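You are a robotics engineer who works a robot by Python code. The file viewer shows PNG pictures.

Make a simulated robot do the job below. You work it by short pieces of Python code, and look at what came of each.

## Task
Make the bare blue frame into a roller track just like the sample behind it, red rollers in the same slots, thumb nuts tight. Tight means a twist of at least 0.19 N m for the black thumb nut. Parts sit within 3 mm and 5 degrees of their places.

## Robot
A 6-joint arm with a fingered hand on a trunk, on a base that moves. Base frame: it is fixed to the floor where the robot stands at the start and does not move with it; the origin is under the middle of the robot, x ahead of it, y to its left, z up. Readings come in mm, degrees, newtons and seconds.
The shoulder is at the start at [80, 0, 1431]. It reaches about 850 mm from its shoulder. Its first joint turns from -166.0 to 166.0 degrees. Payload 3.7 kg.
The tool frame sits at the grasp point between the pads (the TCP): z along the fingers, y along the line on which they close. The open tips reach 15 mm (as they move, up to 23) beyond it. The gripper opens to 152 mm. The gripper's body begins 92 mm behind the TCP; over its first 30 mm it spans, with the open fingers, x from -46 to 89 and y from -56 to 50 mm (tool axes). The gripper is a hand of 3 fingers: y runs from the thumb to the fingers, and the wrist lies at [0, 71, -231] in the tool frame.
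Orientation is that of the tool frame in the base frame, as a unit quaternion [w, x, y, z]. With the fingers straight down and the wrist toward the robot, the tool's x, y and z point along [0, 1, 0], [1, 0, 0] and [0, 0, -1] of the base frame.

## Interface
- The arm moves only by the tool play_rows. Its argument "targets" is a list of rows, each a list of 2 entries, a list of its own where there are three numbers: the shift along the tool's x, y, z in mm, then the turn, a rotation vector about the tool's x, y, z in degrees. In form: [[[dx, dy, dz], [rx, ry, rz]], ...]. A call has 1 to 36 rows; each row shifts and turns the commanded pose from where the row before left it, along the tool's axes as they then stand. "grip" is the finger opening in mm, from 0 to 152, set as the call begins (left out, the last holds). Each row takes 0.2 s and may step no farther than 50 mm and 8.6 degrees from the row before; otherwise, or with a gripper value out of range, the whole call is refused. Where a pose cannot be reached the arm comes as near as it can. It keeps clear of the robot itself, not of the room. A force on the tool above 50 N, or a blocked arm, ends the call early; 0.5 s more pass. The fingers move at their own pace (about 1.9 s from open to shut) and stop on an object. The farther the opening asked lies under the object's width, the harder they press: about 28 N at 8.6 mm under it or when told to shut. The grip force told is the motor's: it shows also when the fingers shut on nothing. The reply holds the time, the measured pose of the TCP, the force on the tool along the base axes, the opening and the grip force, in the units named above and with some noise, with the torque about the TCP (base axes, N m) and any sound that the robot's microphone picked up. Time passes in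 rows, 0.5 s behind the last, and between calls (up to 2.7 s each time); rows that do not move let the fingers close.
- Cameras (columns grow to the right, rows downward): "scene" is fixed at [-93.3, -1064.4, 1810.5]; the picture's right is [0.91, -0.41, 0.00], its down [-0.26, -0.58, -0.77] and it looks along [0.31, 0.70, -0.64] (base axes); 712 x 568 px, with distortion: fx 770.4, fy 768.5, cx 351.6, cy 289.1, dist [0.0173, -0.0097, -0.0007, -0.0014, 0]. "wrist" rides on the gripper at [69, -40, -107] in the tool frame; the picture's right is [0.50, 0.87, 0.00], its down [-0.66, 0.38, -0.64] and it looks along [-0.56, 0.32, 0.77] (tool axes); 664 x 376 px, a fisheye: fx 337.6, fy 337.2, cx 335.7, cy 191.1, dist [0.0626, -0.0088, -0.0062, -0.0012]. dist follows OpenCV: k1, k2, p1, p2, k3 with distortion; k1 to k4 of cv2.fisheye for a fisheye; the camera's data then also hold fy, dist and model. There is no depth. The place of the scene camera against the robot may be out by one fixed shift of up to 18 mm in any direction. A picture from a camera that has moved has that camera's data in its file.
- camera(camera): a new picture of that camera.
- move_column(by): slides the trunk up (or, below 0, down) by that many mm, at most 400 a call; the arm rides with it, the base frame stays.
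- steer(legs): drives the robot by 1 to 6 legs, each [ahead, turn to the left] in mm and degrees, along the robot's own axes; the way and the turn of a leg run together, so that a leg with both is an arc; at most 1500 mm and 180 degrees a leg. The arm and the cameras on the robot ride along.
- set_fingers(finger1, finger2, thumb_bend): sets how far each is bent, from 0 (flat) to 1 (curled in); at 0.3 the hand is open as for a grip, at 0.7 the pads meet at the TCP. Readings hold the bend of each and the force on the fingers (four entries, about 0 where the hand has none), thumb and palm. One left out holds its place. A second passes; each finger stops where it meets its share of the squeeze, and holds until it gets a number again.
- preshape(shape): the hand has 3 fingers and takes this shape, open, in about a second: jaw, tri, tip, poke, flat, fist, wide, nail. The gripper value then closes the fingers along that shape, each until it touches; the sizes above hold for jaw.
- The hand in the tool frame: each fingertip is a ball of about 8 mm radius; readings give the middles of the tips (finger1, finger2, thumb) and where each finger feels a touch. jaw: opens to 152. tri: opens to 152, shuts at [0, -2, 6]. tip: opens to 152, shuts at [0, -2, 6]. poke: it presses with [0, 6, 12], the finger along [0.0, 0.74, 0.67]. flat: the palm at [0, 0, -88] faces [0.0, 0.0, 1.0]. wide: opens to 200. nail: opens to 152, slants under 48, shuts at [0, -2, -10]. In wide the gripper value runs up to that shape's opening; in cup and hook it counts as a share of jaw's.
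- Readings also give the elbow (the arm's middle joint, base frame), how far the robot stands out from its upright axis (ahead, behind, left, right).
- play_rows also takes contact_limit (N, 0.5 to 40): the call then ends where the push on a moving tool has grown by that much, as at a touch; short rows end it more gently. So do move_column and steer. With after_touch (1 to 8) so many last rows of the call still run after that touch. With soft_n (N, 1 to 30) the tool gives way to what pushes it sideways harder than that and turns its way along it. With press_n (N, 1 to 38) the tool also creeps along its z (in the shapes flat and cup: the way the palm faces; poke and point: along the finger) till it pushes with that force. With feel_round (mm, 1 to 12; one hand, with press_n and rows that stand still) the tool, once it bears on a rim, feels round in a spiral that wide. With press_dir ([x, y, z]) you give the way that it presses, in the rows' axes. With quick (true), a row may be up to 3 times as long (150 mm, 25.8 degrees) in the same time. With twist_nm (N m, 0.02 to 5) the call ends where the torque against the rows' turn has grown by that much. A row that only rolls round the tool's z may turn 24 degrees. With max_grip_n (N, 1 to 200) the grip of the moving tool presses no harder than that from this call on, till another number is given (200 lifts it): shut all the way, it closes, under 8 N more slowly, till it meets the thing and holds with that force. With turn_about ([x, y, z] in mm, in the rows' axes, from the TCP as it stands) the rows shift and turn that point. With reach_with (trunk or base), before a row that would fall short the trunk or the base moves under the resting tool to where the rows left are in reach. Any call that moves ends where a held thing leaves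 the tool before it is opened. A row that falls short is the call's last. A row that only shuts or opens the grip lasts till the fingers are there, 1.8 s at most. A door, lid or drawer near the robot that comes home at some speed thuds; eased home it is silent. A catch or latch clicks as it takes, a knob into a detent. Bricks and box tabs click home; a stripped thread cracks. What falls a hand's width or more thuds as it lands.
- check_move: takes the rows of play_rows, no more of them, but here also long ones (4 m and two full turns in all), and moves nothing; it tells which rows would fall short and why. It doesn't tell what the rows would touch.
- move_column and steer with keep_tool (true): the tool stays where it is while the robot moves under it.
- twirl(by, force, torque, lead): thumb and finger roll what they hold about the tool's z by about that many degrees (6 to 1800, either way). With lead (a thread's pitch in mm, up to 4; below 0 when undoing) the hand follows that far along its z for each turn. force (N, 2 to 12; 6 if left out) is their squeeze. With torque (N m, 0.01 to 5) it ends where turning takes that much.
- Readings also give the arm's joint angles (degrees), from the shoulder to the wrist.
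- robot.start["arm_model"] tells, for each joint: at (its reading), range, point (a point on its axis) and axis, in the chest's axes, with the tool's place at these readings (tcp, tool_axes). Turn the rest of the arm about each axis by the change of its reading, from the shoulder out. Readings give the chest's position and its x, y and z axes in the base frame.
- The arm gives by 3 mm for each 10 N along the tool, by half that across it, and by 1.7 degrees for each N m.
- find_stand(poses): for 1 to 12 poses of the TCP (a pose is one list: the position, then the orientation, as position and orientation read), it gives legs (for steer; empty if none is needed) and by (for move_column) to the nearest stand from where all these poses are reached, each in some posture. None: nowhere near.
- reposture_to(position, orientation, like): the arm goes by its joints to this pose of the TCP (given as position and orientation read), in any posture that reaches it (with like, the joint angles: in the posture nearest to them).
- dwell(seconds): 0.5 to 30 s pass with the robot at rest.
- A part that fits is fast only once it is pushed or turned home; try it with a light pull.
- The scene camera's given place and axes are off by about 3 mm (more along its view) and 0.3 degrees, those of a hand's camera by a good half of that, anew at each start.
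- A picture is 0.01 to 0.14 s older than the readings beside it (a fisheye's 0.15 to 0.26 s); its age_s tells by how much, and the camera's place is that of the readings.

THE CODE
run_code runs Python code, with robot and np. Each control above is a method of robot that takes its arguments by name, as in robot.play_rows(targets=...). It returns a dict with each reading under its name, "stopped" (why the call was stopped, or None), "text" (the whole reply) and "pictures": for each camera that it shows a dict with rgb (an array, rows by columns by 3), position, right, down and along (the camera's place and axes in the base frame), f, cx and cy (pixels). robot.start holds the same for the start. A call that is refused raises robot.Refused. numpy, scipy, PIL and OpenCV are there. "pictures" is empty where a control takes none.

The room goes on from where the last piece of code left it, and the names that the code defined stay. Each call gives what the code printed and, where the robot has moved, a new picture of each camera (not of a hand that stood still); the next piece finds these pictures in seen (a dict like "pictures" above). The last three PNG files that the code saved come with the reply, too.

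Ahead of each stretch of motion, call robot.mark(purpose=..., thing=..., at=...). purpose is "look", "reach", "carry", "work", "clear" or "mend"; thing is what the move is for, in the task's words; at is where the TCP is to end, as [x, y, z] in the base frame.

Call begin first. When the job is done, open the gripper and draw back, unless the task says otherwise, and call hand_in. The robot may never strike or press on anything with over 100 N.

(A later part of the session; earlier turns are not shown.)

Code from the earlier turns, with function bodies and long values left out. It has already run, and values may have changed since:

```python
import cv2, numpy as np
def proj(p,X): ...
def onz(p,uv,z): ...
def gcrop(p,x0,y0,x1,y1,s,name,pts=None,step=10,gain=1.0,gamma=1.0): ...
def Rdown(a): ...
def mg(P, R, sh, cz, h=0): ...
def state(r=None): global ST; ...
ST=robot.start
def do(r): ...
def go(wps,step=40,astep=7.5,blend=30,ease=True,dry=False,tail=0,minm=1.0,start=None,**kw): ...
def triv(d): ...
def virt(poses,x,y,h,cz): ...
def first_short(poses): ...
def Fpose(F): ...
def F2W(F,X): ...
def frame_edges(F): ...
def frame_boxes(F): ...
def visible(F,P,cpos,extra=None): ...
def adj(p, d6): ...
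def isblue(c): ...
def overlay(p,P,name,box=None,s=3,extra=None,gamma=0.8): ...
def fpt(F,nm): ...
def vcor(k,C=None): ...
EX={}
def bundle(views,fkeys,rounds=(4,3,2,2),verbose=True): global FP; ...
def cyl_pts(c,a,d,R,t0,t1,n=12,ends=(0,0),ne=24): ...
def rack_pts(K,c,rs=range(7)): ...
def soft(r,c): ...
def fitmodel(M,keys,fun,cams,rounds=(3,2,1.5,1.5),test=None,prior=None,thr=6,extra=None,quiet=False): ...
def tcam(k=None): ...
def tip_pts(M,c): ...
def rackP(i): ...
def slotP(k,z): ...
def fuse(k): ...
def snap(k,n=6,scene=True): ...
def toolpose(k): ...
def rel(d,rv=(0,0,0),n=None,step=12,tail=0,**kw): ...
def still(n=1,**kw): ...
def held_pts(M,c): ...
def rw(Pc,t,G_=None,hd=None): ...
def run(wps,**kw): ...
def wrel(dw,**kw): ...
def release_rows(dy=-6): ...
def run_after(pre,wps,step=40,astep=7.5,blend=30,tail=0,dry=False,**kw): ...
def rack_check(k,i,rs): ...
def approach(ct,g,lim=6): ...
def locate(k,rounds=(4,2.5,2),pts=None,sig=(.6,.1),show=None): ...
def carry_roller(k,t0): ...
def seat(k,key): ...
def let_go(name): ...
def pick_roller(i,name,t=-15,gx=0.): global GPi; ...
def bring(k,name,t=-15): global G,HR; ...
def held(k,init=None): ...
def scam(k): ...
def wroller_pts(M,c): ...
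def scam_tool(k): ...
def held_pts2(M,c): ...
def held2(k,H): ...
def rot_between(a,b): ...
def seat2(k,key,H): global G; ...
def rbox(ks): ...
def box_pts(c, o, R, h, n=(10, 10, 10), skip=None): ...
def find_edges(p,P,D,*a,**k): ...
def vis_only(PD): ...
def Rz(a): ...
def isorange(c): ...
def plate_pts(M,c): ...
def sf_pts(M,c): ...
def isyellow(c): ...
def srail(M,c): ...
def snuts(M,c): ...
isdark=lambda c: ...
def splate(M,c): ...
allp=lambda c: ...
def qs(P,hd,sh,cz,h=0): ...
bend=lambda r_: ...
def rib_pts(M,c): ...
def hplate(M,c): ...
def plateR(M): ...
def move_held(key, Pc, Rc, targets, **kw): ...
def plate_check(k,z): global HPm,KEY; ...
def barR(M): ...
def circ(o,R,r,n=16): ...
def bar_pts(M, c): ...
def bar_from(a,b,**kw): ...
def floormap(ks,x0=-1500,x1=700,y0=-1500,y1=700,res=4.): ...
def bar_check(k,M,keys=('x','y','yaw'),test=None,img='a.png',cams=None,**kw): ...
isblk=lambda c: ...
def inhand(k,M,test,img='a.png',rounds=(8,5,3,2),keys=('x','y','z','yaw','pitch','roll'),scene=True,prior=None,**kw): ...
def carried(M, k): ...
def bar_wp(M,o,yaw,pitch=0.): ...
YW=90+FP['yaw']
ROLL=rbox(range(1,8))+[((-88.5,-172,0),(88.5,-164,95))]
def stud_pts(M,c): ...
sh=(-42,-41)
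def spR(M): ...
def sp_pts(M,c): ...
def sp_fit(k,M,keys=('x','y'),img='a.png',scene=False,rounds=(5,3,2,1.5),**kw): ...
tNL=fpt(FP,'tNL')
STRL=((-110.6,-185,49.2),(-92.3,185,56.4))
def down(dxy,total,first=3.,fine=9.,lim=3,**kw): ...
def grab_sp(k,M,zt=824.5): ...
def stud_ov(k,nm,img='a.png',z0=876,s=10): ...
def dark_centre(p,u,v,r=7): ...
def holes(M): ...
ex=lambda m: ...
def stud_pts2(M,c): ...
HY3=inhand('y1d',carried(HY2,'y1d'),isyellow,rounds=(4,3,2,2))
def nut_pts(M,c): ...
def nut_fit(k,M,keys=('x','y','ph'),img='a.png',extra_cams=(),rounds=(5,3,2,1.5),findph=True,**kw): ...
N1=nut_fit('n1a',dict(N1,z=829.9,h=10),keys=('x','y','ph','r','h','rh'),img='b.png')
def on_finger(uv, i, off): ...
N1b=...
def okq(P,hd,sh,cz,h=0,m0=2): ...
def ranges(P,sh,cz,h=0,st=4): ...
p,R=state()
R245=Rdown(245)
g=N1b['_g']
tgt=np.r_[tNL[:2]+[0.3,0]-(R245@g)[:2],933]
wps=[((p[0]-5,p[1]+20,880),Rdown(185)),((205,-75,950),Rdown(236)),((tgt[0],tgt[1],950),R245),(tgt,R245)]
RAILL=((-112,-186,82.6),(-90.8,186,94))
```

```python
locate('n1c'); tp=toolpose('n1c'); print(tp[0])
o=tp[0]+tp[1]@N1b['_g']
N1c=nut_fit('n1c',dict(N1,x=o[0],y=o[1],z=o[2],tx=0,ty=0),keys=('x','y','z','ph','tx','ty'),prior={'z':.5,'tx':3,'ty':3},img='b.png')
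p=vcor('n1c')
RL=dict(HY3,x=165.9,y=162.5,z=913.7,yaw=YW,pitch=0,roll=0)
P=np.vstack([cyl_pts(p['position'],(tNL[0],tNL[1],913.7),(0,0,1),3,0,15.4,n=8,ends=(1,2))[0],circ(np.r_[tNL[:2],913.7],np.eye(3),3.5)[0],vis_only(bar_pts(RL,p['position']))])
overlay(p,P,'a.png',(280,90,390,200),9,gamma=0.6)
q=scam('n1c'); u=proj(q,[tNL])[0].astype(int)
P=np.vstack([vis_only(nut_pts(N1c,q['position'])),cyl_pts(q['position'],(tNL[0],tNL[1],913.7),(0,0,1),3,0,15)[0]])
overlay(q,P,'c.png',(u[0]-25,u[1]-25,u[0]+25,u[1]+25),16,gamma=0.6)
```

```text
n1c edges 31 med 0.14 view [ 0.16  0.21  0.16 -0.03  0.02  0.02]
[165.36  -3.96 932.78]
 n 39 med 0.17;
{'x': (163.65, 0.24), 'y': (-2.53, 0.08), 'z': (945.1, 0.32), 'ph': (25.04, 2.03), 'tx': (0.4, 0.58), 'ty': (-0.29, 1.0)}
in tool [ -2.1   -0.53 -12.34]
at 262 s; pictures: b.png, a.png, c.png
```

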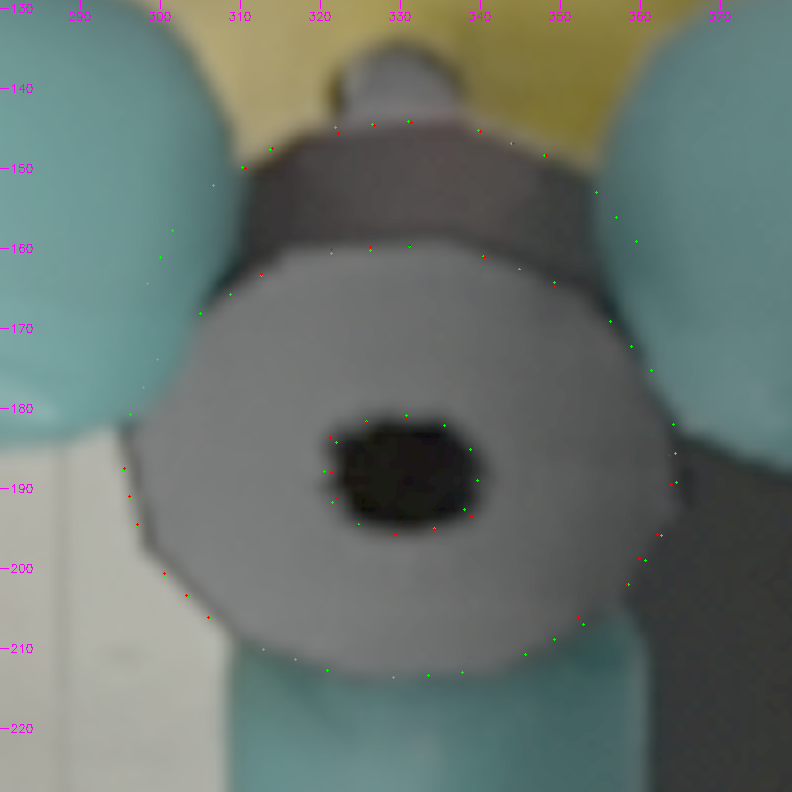

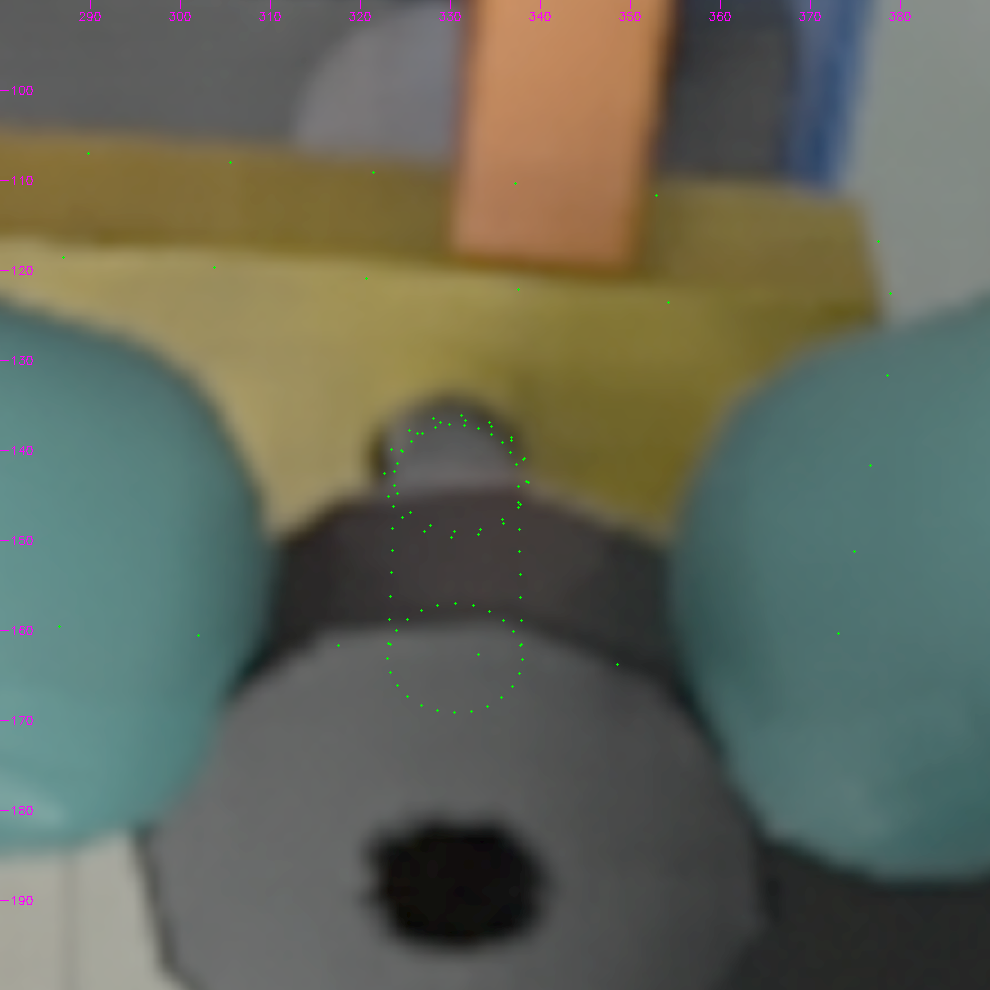

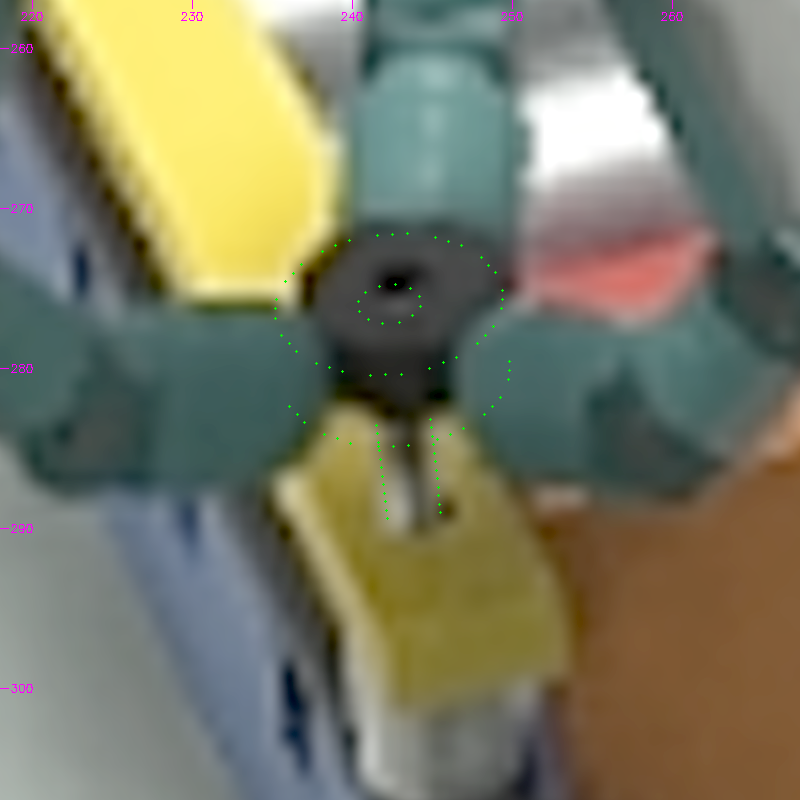

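```python
Rt=state()[1]
rows=[[(Rt.T@np.array([-1.1,0,-1.5])).tolist(),[0,0,0]]]+[[(Rt.T@np.array([0,0,-2.])).tolist(),[0,0,0]]]*7
r=do(robot.play_rows(targets=rows,contact_limit=2.5)); print(r['fingertips'],r['touch'])
snap('n1d')
gcrop(vcor('n1d'),280,110,390,230,8,'a.png',gamma=0.55)
q=scam('n1d'); gcrop(q,218,257,268,307,16,'b.png',gamma=0.6)
```

```text
t 263.4 stop stopped in row 5: the force on the tool changed by as much as was asked; the commanded pose now lies on the row's line, as far along as the tool got | p [164.7, -2.5, 927.8] hd -115.54 z [0.003, -0.005, -1.0] | F [-0.1, 0.6, -0.3] M [-0.03, 0.03, -0.02] | w 21.0 gf 5.9 [4.2, 4.3, 0.1, 0.0, 5.2, 0.1] | cz 1475.6
[[16.9, 8.9, -10.0], [-15.5, 8.7, -10.4], [1.0, -18.8, -9.6]] [[11.1, 4.3, -9.4], [-10.9, 3.9, -9.8], [0.2, -13.3, -10.1]]
n1d cam-read [ 0.02  0.16 -0.98] [ 0.08 -0.07 -0.07]
at 263 s; pictures: scene, wrist, a.png, b.png
```

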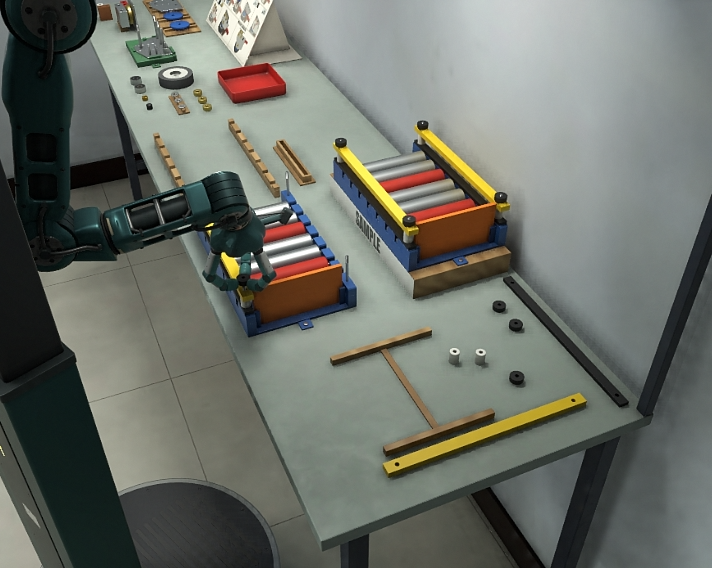

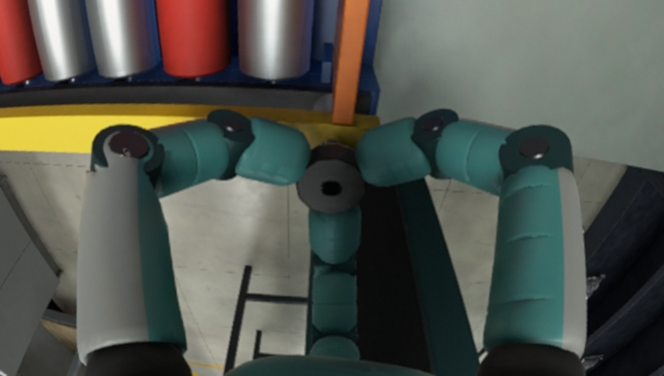

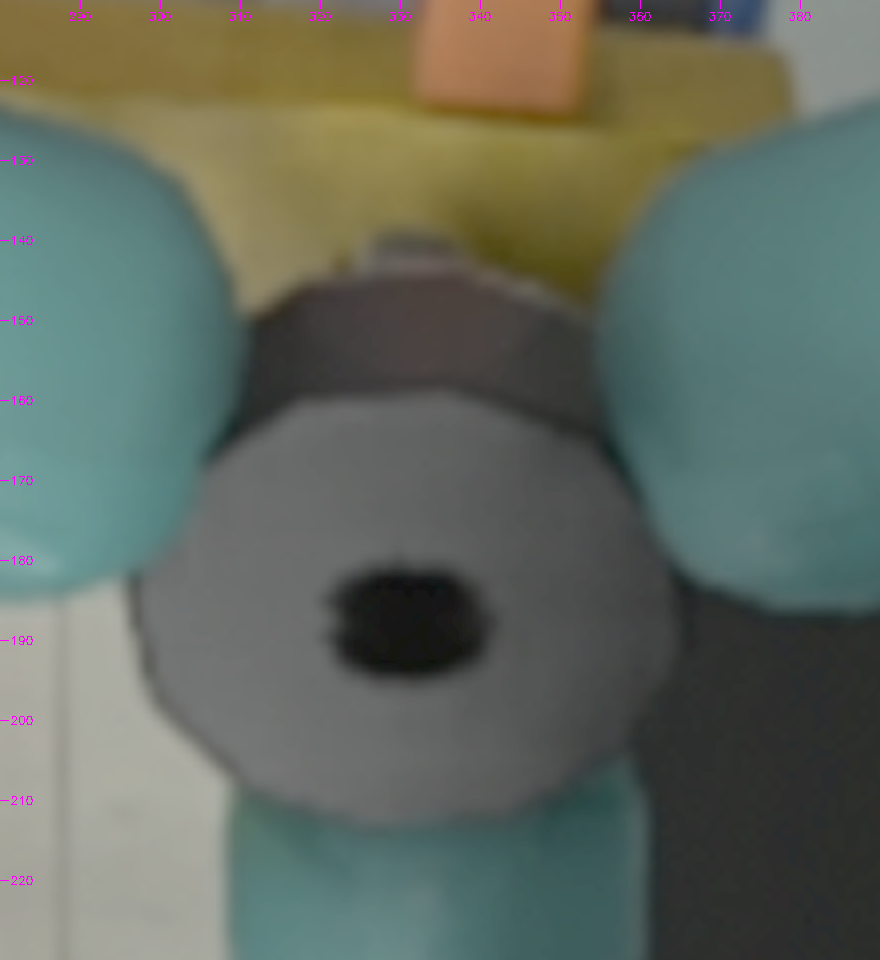

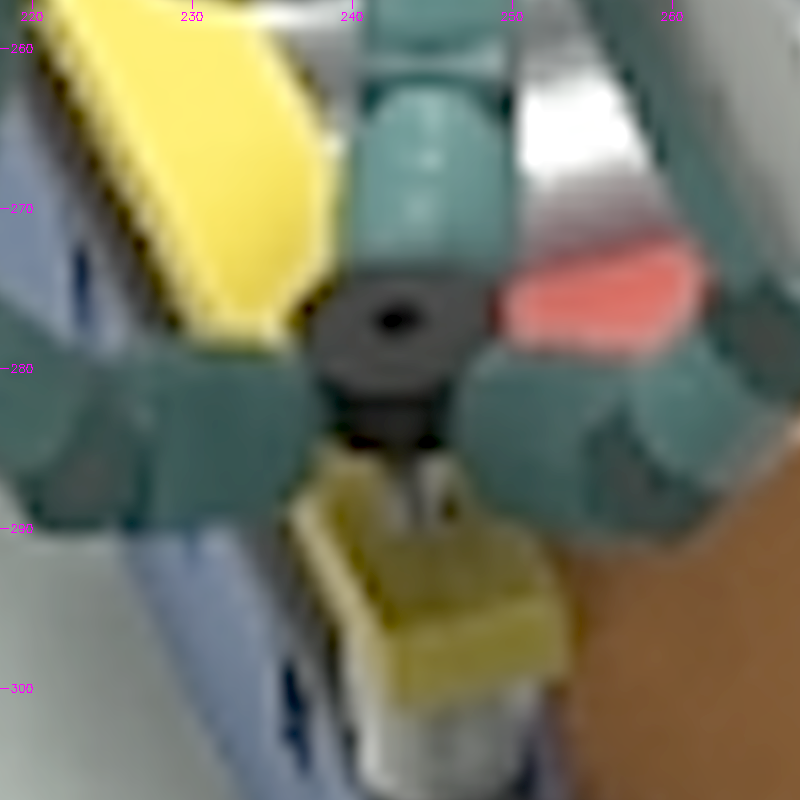

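```python
robot.mark(purpose='work',thing='black thumb nut',at=[164.7,-2.5,912])
r=still(3,press_n=2.5); print(r['fingertips'],r["joints allow a turn about the tool's z of"],r['joint angles'])
```

```text
t 264.5 stop None | p [163.8, -4.2, 925.1] hd -115.54 z [0.003, -0.005, -1.0] | F [-0.2, 0.0, -0.1] M [0.02, 0.0, 0.0] | w 21.1 gf 5.6 [3.8, 3.8, 0.0, 0.0, 4.8, 0.1] | cz 1475.6
[[16.9, 8.9, -10.0], [-15.5, 8.7, -10.4], [1.0, -18.8, -9.6]] [10.0, -40.0] [30.3, -20.5, 0.0, 121.0, 37.7, -87.0, 109.9]
at 264 s; pictures: scene, wrist
```

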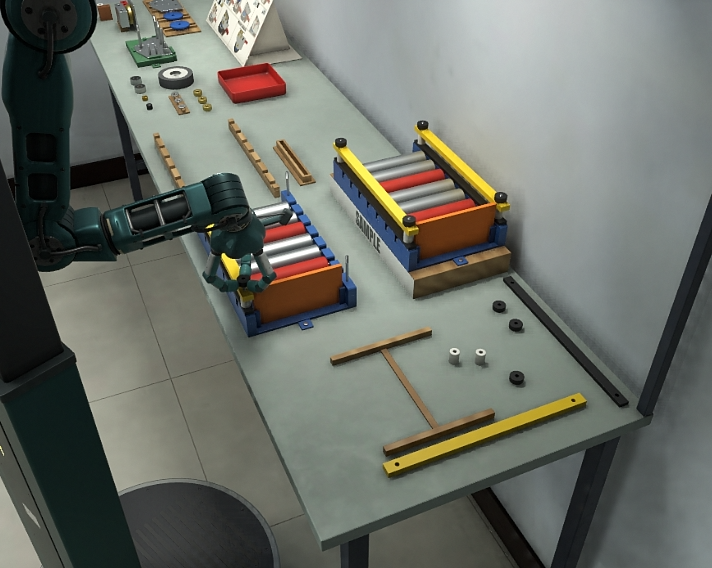

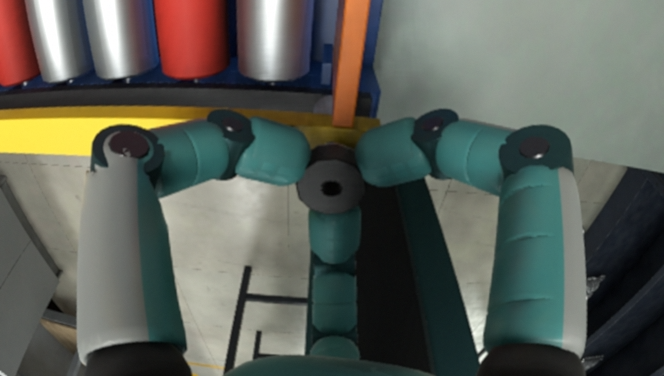

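```python
r=still(6,press_n=2.5); print(r['fingertips'],r["joints allow a turn about the tool's z of"])
snap('n1e')
gcrop(vcor('n1e'),280,110,390,230,8,'a.png',gamma=0.55)
q=scam('n1e'); gcrop(q,218,257,268,307,16,'b.png',gamma=0.6)
```

```text
t 266.2 stop None | p [164.0, -3.8, 920.0] hd -115.54 z [0.003, -0.005, -1.0] | F [-0.4, -0.1, 0.3] M [-0.01, 0.0, -0.02] | w 21.2 gf 5.9 [4.1, 3.9, 0.0, 0.1, 4.9, 0.0] | cz 1475.6
[[16.9, 8.9, -10.0], [-15.2, 8.8, -11.2], [1.0, -18.8, -9.6]] [0.0, -40.0]
n1e cam-read [-0.5   0.43  1.64] [ 0.03 -0.06 -0.09]
at 266 s; pictures: scene, wrist, a.png, b.png
```

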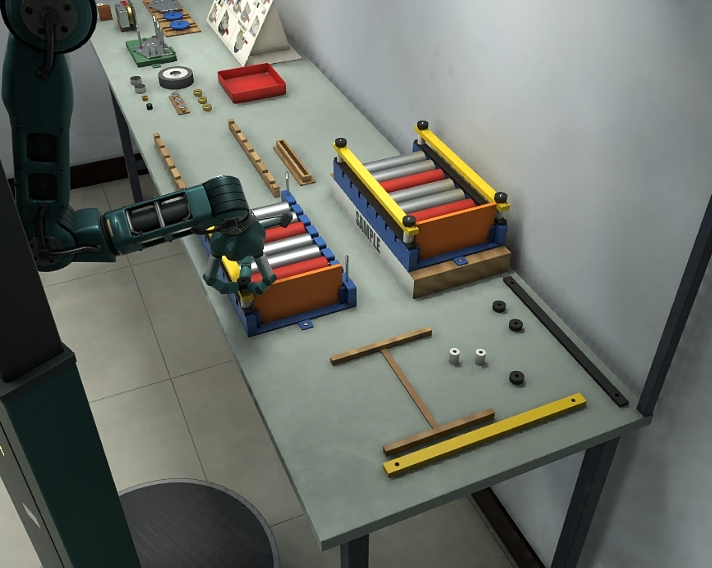

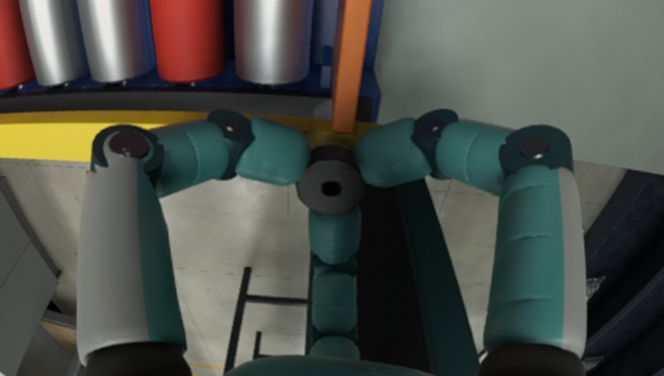

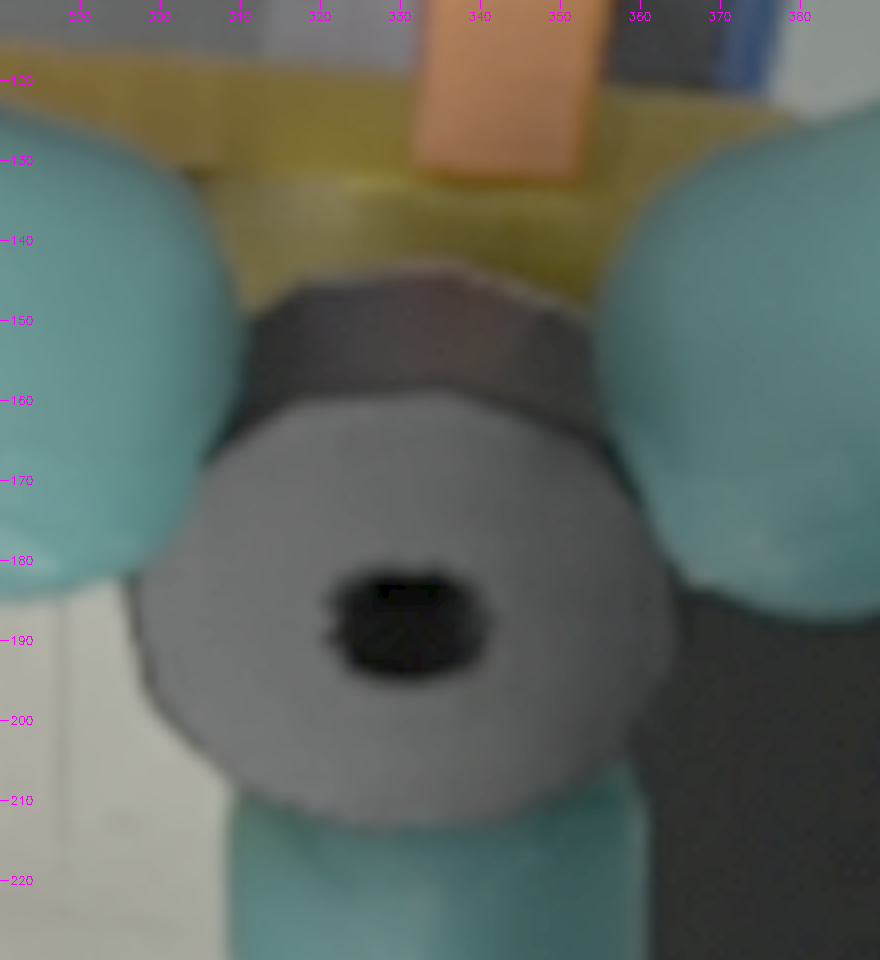

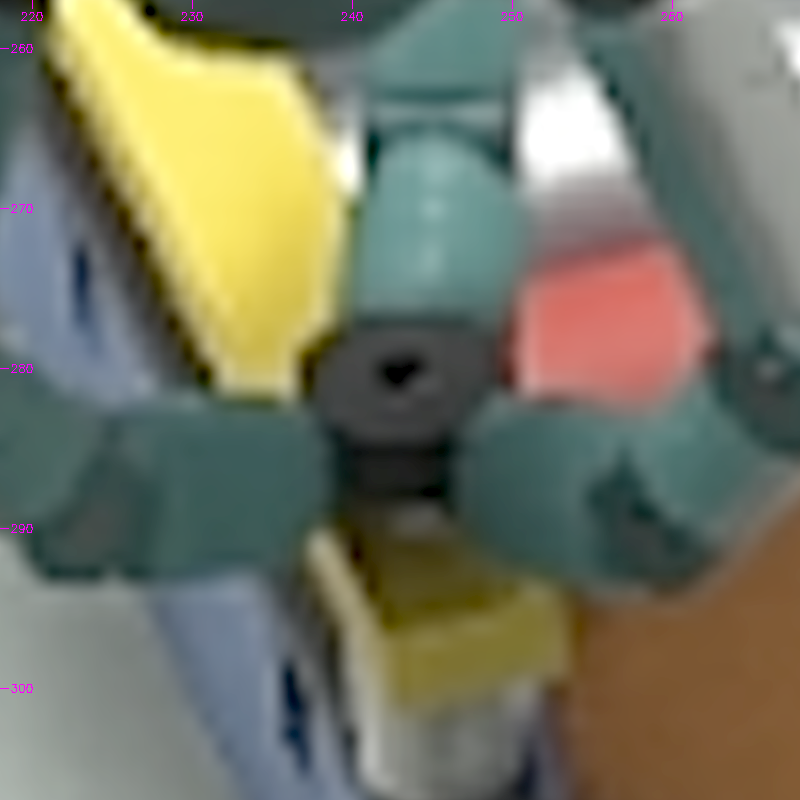

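```python
r=still(8,press_n=2.5); print(r['fingertips'],r["joints allow a turn about the tool's z of"])
snap('n1f')
gcrop(vcor('n1f'),280,110,390,230,8,'a.png',gamma=0.55)
q=scam('n1f'); gcrop(q,218,257,268,307,16,'b.png',gamma=0.6)
```

```text
t 268.3 stop None | p [163.9, -3.4, 916.1] hd -114.96 z [0.004, -0.001, -1.0] | F [-0.6, 0.3, 2.8] M [-0.01, 0.01, 0.0] | w 21.6 gf 6.5 [4.1, 4.1, 0.0, 0.0, 5.3, 0.0] | cz 1475.6
[[16.1, 9.1, -10.0], [-15.2, 8.8, -11.2], [-0.3, -19.2, -10.7]] [0.0, -40.0]
n1f cam-read [ 0.01  0.86 -0.31] [-0.11 -0.01  0.04]
at 268 s; pictures: scene, wrist, a.png, b.png
```

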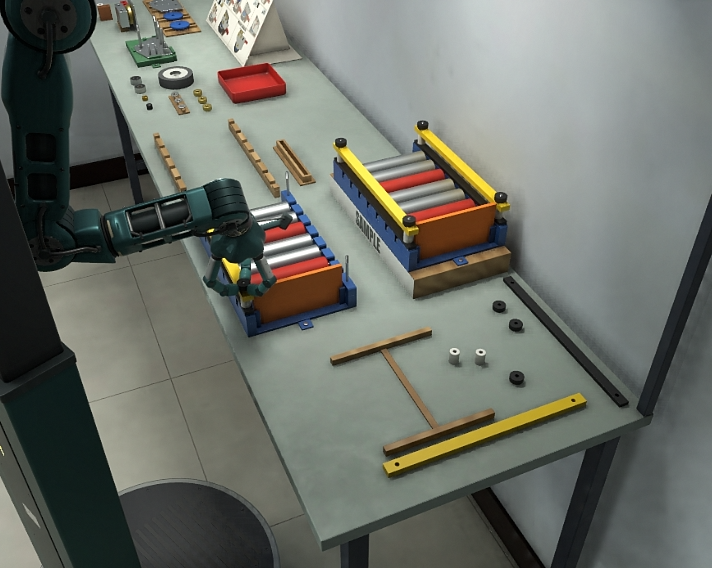

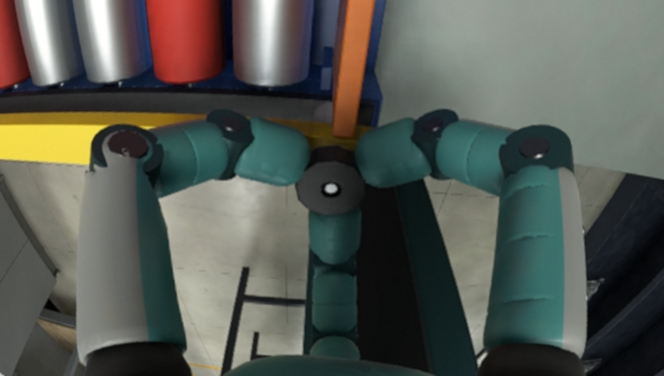

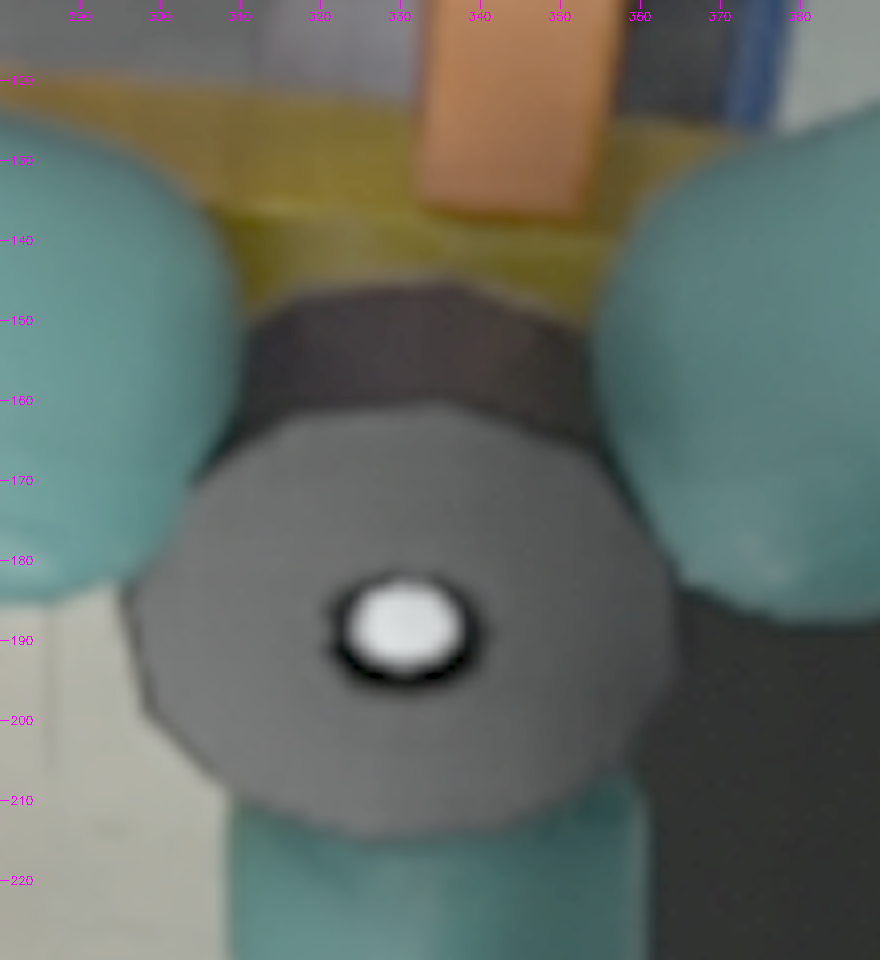

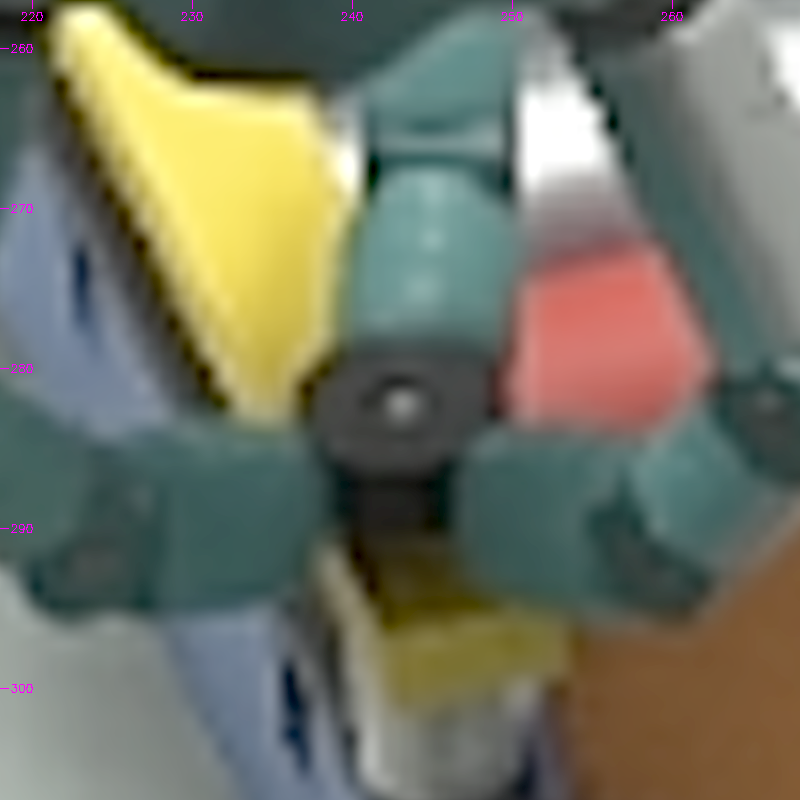

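```python
r=do(robot.twirl(by=180,force=6,torque=0.25,lead=1.0)); print(r['text'])
snap('n1g')
gcrop(vcor('n1g'),280,110,390,230,8,'a.png',gamma=0.55)
```

```text
t 270.9 stop the wrist has no room to roll | p [163.9, -3.5, 916.1] hd -114.96 z [0.004, -0.001, -1.0] | F [-0.5, 0.5, 2.0] M [0.01, 0.01, 0.0] | w 21.1 gf 6.1 [5.1, 4.4, 0.0, 0.1, 5.4, 0.1] | cz 1475.6
time_s: 270.9
position: [163.9, -3.5, 916.1]
orientation: [0.0, 0.976, -0.216, 0.002]
ft_force: [-0.5, 0.5, 2.0]
mean force: [-0.12, -0.29, 2.44]
moment: [0.01, 0.01, 0.0]
gripper_width: 21.1
finger_force: 6.1
shape: nail
bend: [0.71, 0.71, 0.56]
finger forces: [5.1, 4.4, 0.0, 0.1, 5.4, 0.1]
fingertips: [[14.8, 8.8, -10.1], [-15.2, 8.8, -11.2], [-0.3, -19.2, -10.7]]
touch: [[11.2, 3.3, -9.2], [-10.8, 4.3, -11.4], [-0.1, -12.8, -10.6]]
joint angles: [30.5, -20.5, 0.0, 119.1, 38.0, -85.9, 108.1]
elbow: [-126.5, -31.4, 1144.9]
trunk travel left (down, up): [-835.0, 5.0]
robot x, y, heading: [-116.0, -71.9, 22.4]
stands out: [391.0, 268.0, 304.0, 304.0]
chest position: [-116.9, -72.4, 1475.6]
chest axes: [[0.9256, 0.3785, 0.0002], [-0.3785, 0.9256, 0.0], [-0.0002, -0.0001, 1.0]]
stops so far: 1
fingers rolled: 0.0
strokes: 0
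stopped: the wrist has no room to roll
n1g cam-read [ 0.01  0.86 -0.21] [-0.11 -0.02  0.04]
at 271 s; pictures: scene, wrist, a.png
```

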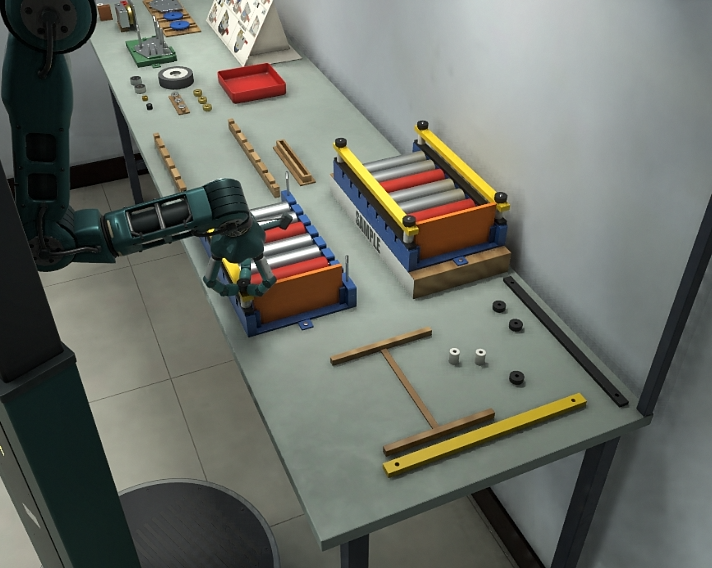

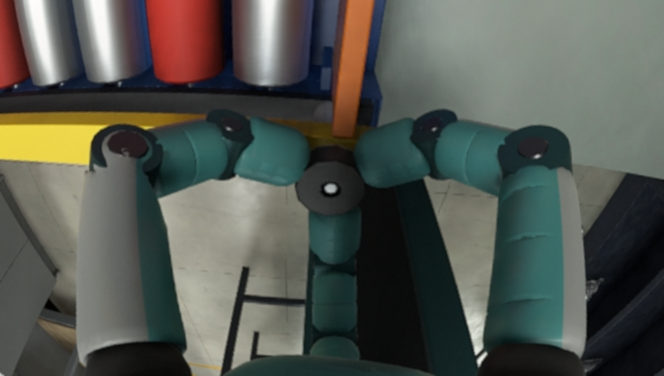

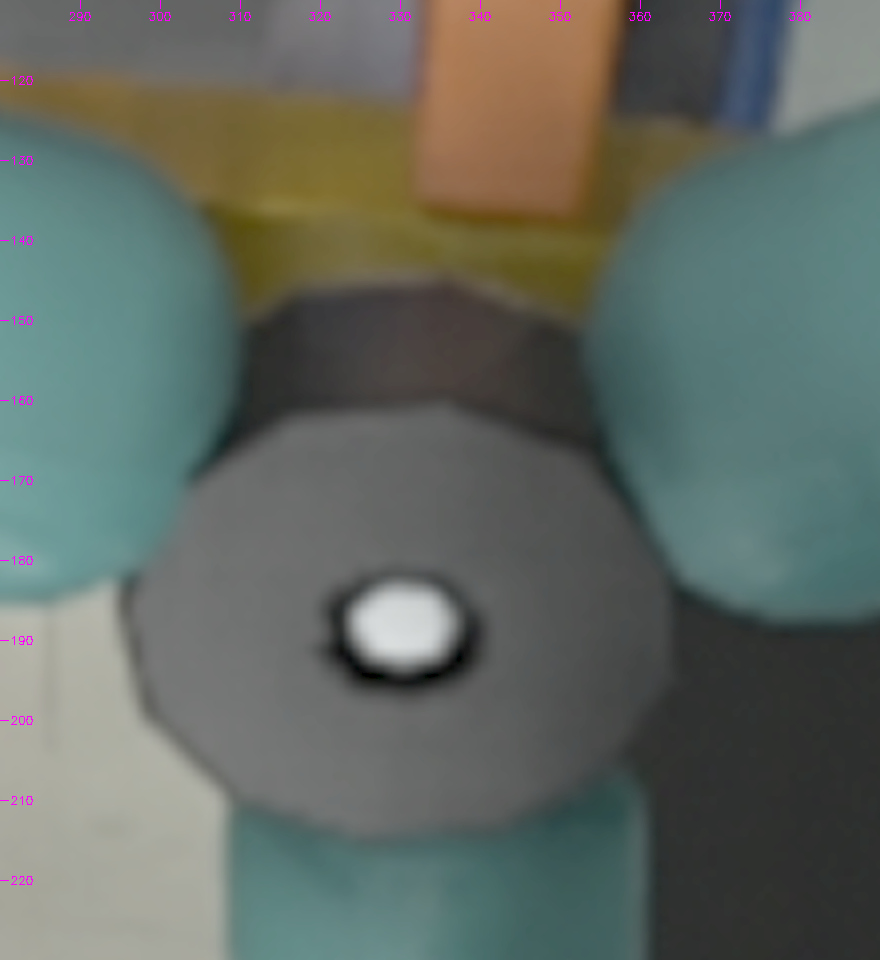

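```python
p=vcor('n1c'); print(onz(p,[(247,266),(259,331),(230,370)],0).round(0))
p=vcor('s2c'); print(onz(p,[(233,257),(294,342),(401,322),(50,257)],0).round(0))
hb=np.array([np.cos(np.radians(22.4)),np.sin(np.radians(22.4))])
for b in (70,120,170,200,215,230,245):
    s=np.array(sh)-b*hb; print(b,s.round(0),np.linalg.norm(tNL[:2]-s).round(0),ranges((tNL[0],tNL[1],917),s,1475.6,22.4),ranges((tNL[0],tNL[1],913),s,1475.6,22.4))
```

```text
[[-1156.   338.     0.]
 [-1892.   344.     0.]
 [-2750.   692.     0.]]
[[-1155.   335.     0.]
 [-1954.  -231.     0.]
 [-1419.  -783.     0.]
 [-1767.  1516.     0.]]
70 [-107.  -68.] 278.0 [(96, 184, 88), (204, 292, 88)] [(96, 184, 88), (204, 292, 88)]
120 [-153.  -87.] 328.0 [(92, 184, 92), (204, 296, 92)] [(92, 184, 92), (204, 300, 96)]
170 [-199. -106.] 377.0 [(84, 188, 104), (204, 308, 104)] [(84, 188, 104), (204, 308, 104)]
200 [-227. -117.] 407.0 [(76, 188, 112), (204, 316, 112)] [(76, 188, 112), (204, 320, 116)]
215 [-241. -123.] 422.0 [(68, 188, 120), (204, 324, 120)] [(64, 188, 124), (204, 328, 124)]
230 [-255. -129.] 437.0 [(204, 188, 344)] [(32, 188, 156), (204, 4, 160)]
245 [-269. -134.] 452.0 [(56, 188, 132), (208, 336, 128)] [(60, 188, 128), (204, 332, 128)]
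at 271 s; pictures: none, as the robot has not moved
```

```python
r=still(2,grip=40)
r=do(robot.steer(legs=[[-210,0]],keep_tool=True)); print(r['text'])
snap('n1h')
gcrop(vcor('n1h'),260,110,410,240,6,'a.png',gamma=0.55)
```

```text
t 272.2 stop None | p [165.5, -3.8, 914.1] hd -114.96 z [0.004, -0.001, -1.0] | F [0.4, 0.3, 0.0] M [0.01, 0.0, 0.02] | w 38.5 gf 0.0 [0.0, 0.1, 0.0, 0.0, 0.1, 0.0] | cz 1475.6
t 277.2 stop None | p [167.0, -1.4, 915.1] hd -114.82 z [0.002, -0.0, -1.0] | F [0.4, -0.6, -0.3] M [0.0, -0.01, -0.01] | w 38.5 gf 0.0 [0.0, 0.1, 0.1, 0.1, 0.0, 0.0] | cz 1475.0
time_s: 277.2
position: [167.0, -1.4, 915.1]
orientation: [0.0, 0.977, -0.215, 0.001]
ft_force: [0.4, -0.6, -0.3]
moment: [0.0, -0.01, -0.01]
gripper_width: 38.5
finger_force: 0.0
shape: nail
bend: [0.65, 0.65, 0.51]
finger forces: [0.0, 0.1, 0.1, 0.1, 0.0, 0.0]
fingertips: [[23.7, 14.0, -10.8], [-24.0, 13.5, -9.8], [0.4, -27.2, -9.9]]
joint angles: [13.9, 13.0, 0.0, 83.8, 33.7, -74.8, 120.6]
elbow: [-127.5, -105.7, 1149.4]
trunk travel left (down, up): [-835.0, 5.0]
robot x, y, heading: [-309.2, -153.6, 22.5]
stands out: [603.0, 268.0, 304.0, 304.0]
chest position: [-308.6, -150.2, 1475.0]
chest axes: [[0.925, 0.3799, -0.0006], [-0.3799, 0.925, 0.0], [0.0006, 0.0002, 1.0]]
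stops so far: 1
n1h cam-read [-2.08  0.44 -0.43] [-0.17  0.08  0.11]
at 277 s; pictures: scene, wrist, a.png
```

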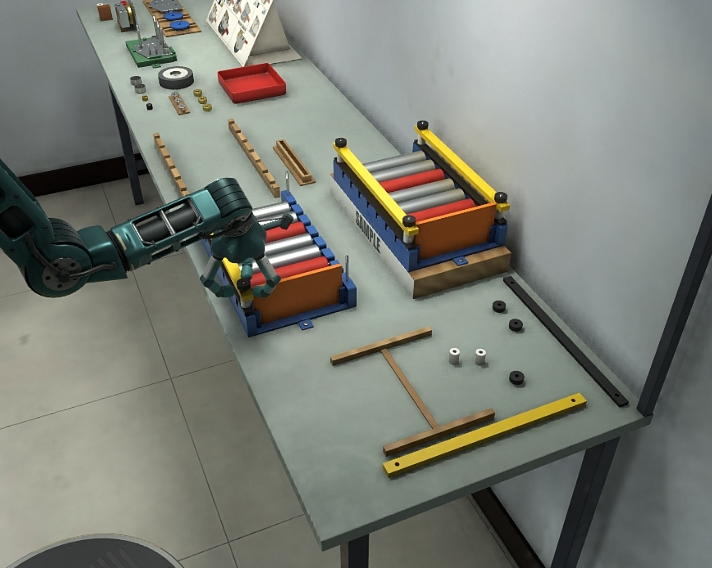

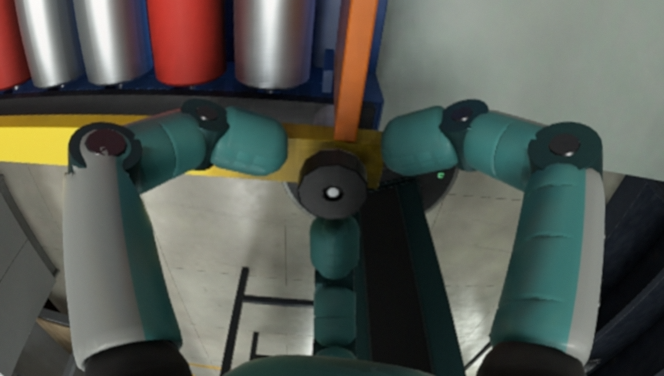

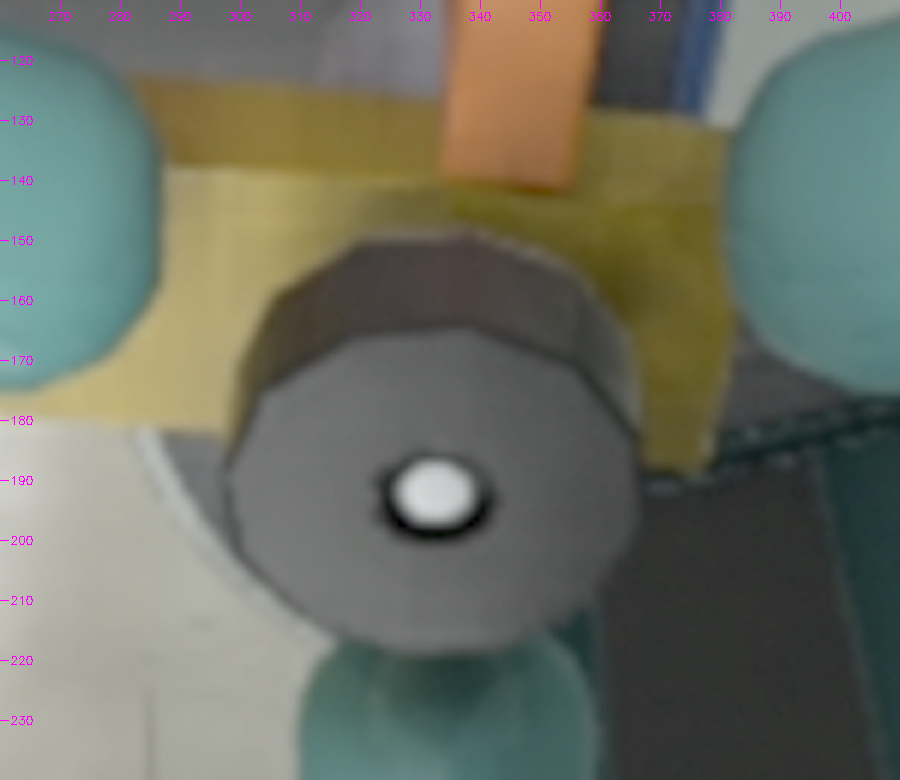

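```python
sh=(-309.2+80*np.cos(np.radians(22.5)),-153.6+80*np.sin(np.radians(22.5)))
EX['n1h']=ROLL+[STRL,RAILL]; locate('n1h',sig=(1.5,.15),show='b.png'); tp=toolpose('n1h'); print(tp[0])
N1h=nut_fit('n1h',dict(N1,x=tNL[0],y=tNL[1],z=929.5,r=12.7,h=10,rh=3.4,tx=0,ty=0),keys=('x','y','r','h','ph'))
p=vcor('n1h'); print(onz(p,[(332.6,192.2)],929.05))
RLf=fitmodel(dict(RL,z=913),['x','y','z'],bar_pts,[p],test=isyellow,rounds=(4,2,2),thr=4,prior={'x':.5,'y':.5})
```

```text
n1h edges 30 med 0.19 view [ 1.6   0.7   1.39 -0.04  0.07  0.04]
[164.62  -3.08 914.33]
 n 51 med 0.25;
{'x': (162.77, 0.07), 'y': (-2.21, 0.05), 'r': (12.73, 0.05), 'h': (10.07, 0.18), 'ph': (-4.67, 1.62)}
in tool [ -2.     0.03 -15.18]
[[163.22  -2.58 929.05]]
 n 38 med 0.16;
{'x': (166.93, 0.26), 'y': (162.49, 0.5), 'z': (913.29, 0.4)}
at 277 s; pictures: b.png, a.png
```

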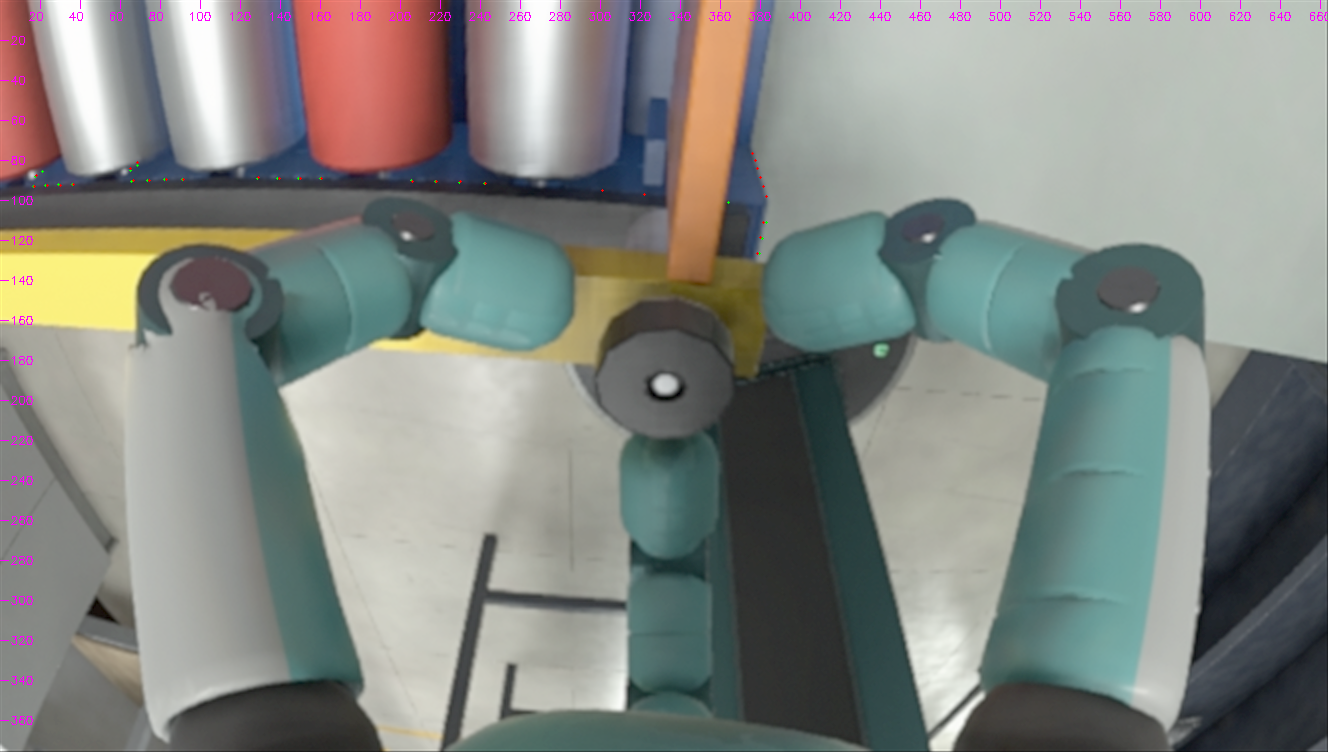

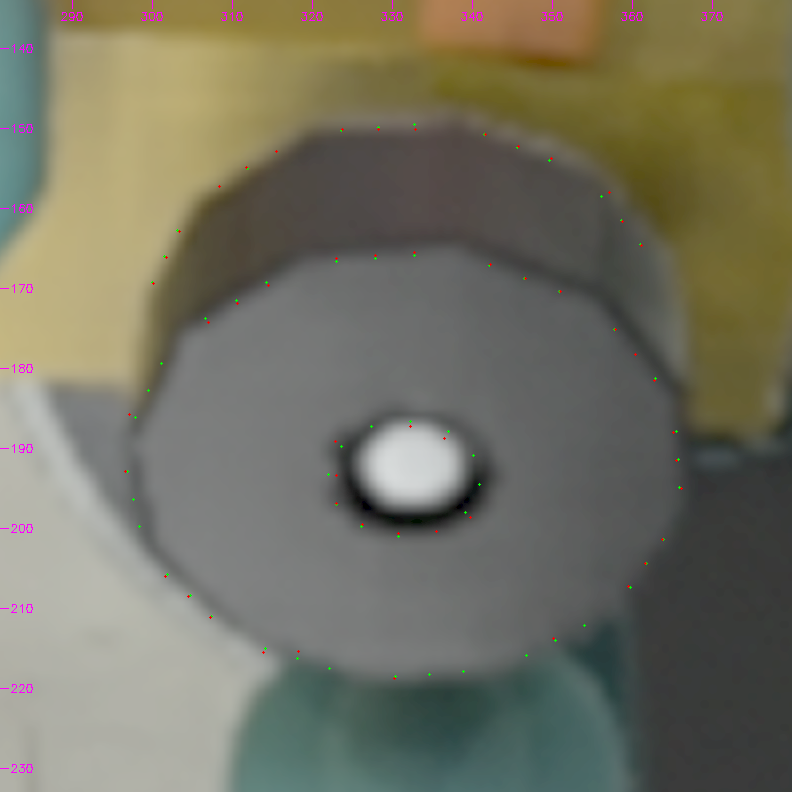

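```python
r=wrel((-1.2,0.5,0),n=1,grip=30); print(r["joints allow a turn about the tool's z of"] if "joints allow a turn about the tool's z of" in r else None)
r=do(robot.twirl(by=360,force=6,torque=0.25,lead=0.8)); print(r['text'])
snap('n1i')
gcrop(vcor('n1i'),260,110,410,240,6,'a.png',gamma=0.55)
```

```text
t 277.8 stop None | p [164.6, -1.5, 914.8] hd -114.82 z [0.004, -0.001, -1.0] | F [-0.7, 0.3, -0.4] M [0.02, -0.04, -0.01] | w 34.2 gf 0.9 [0.0, 0.1, 0.0, 0.1, 0.0, 0.0] | cz 1475.0
[40.0, -80.0]
t 356.5 stop the twist at the wrist rose to the torque asked for | p [168.2, -0.5, 913.7] hd -111.09 z [0.007, -0.005, -1.0] | F [0.0, -0.2, 1.0] M [0.01, 0.0, -0.01] | w 30.7 gf 0.1 [0.0, 0.1, 0.0, 0.1, 0.0, 0.0] | cz 1474.1
time_s: 356.5
position: [168.2, -0.5, 913.7]
orientation: [0.002, 0.983, -0.183, 0.004]
ft_force: [0.0, -0.2, 1.0]
mean force: [0.21, 0.61, -0.03]
moment: [0.01, 0.0, -0.01]
gripper_width: 30.7
finger_force: 0.1
shape: nail
bend: [0.68, 0.67, 0.54]
finger forces: [0.0, 0.1, 0.0, 0.1, 0.0, 0.0]
fingertips: [[20.4, 12.0, -10.5], [-21.5, 11.7, -9.7], [0.2, -24.6, -9.5]]
joint angles: [13.9, 14.0, 0.0, 82.0, 34.7, -76.1, 116.9]
elbow: [-119.7, -104.8, 1151.0]
trunk travel left (down, up): [-835.0, 5.0]
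robot x, y, heading: [-309.1, -153.6, 22.5]
stands out: [606.0, 268.0, 304.0, 304.0]
chest position: [-309.4, -152.5, 1474.1]
chest axes: [[0.925, 0.3798, 0.0], [-0.3798, 0.925, 0.0], [0.0, 0.0, 1.0]]
stops so far: 1
fingers rolled: 327.0
strokes: 10
stopped: the twist at the wrist rose to the torque asked for
n1i cam-read [-1.66  0.5  -0.94] [-0.17 -0.03  0.1 ]
at 357 s; pictures: scene, wrist, a.png
```

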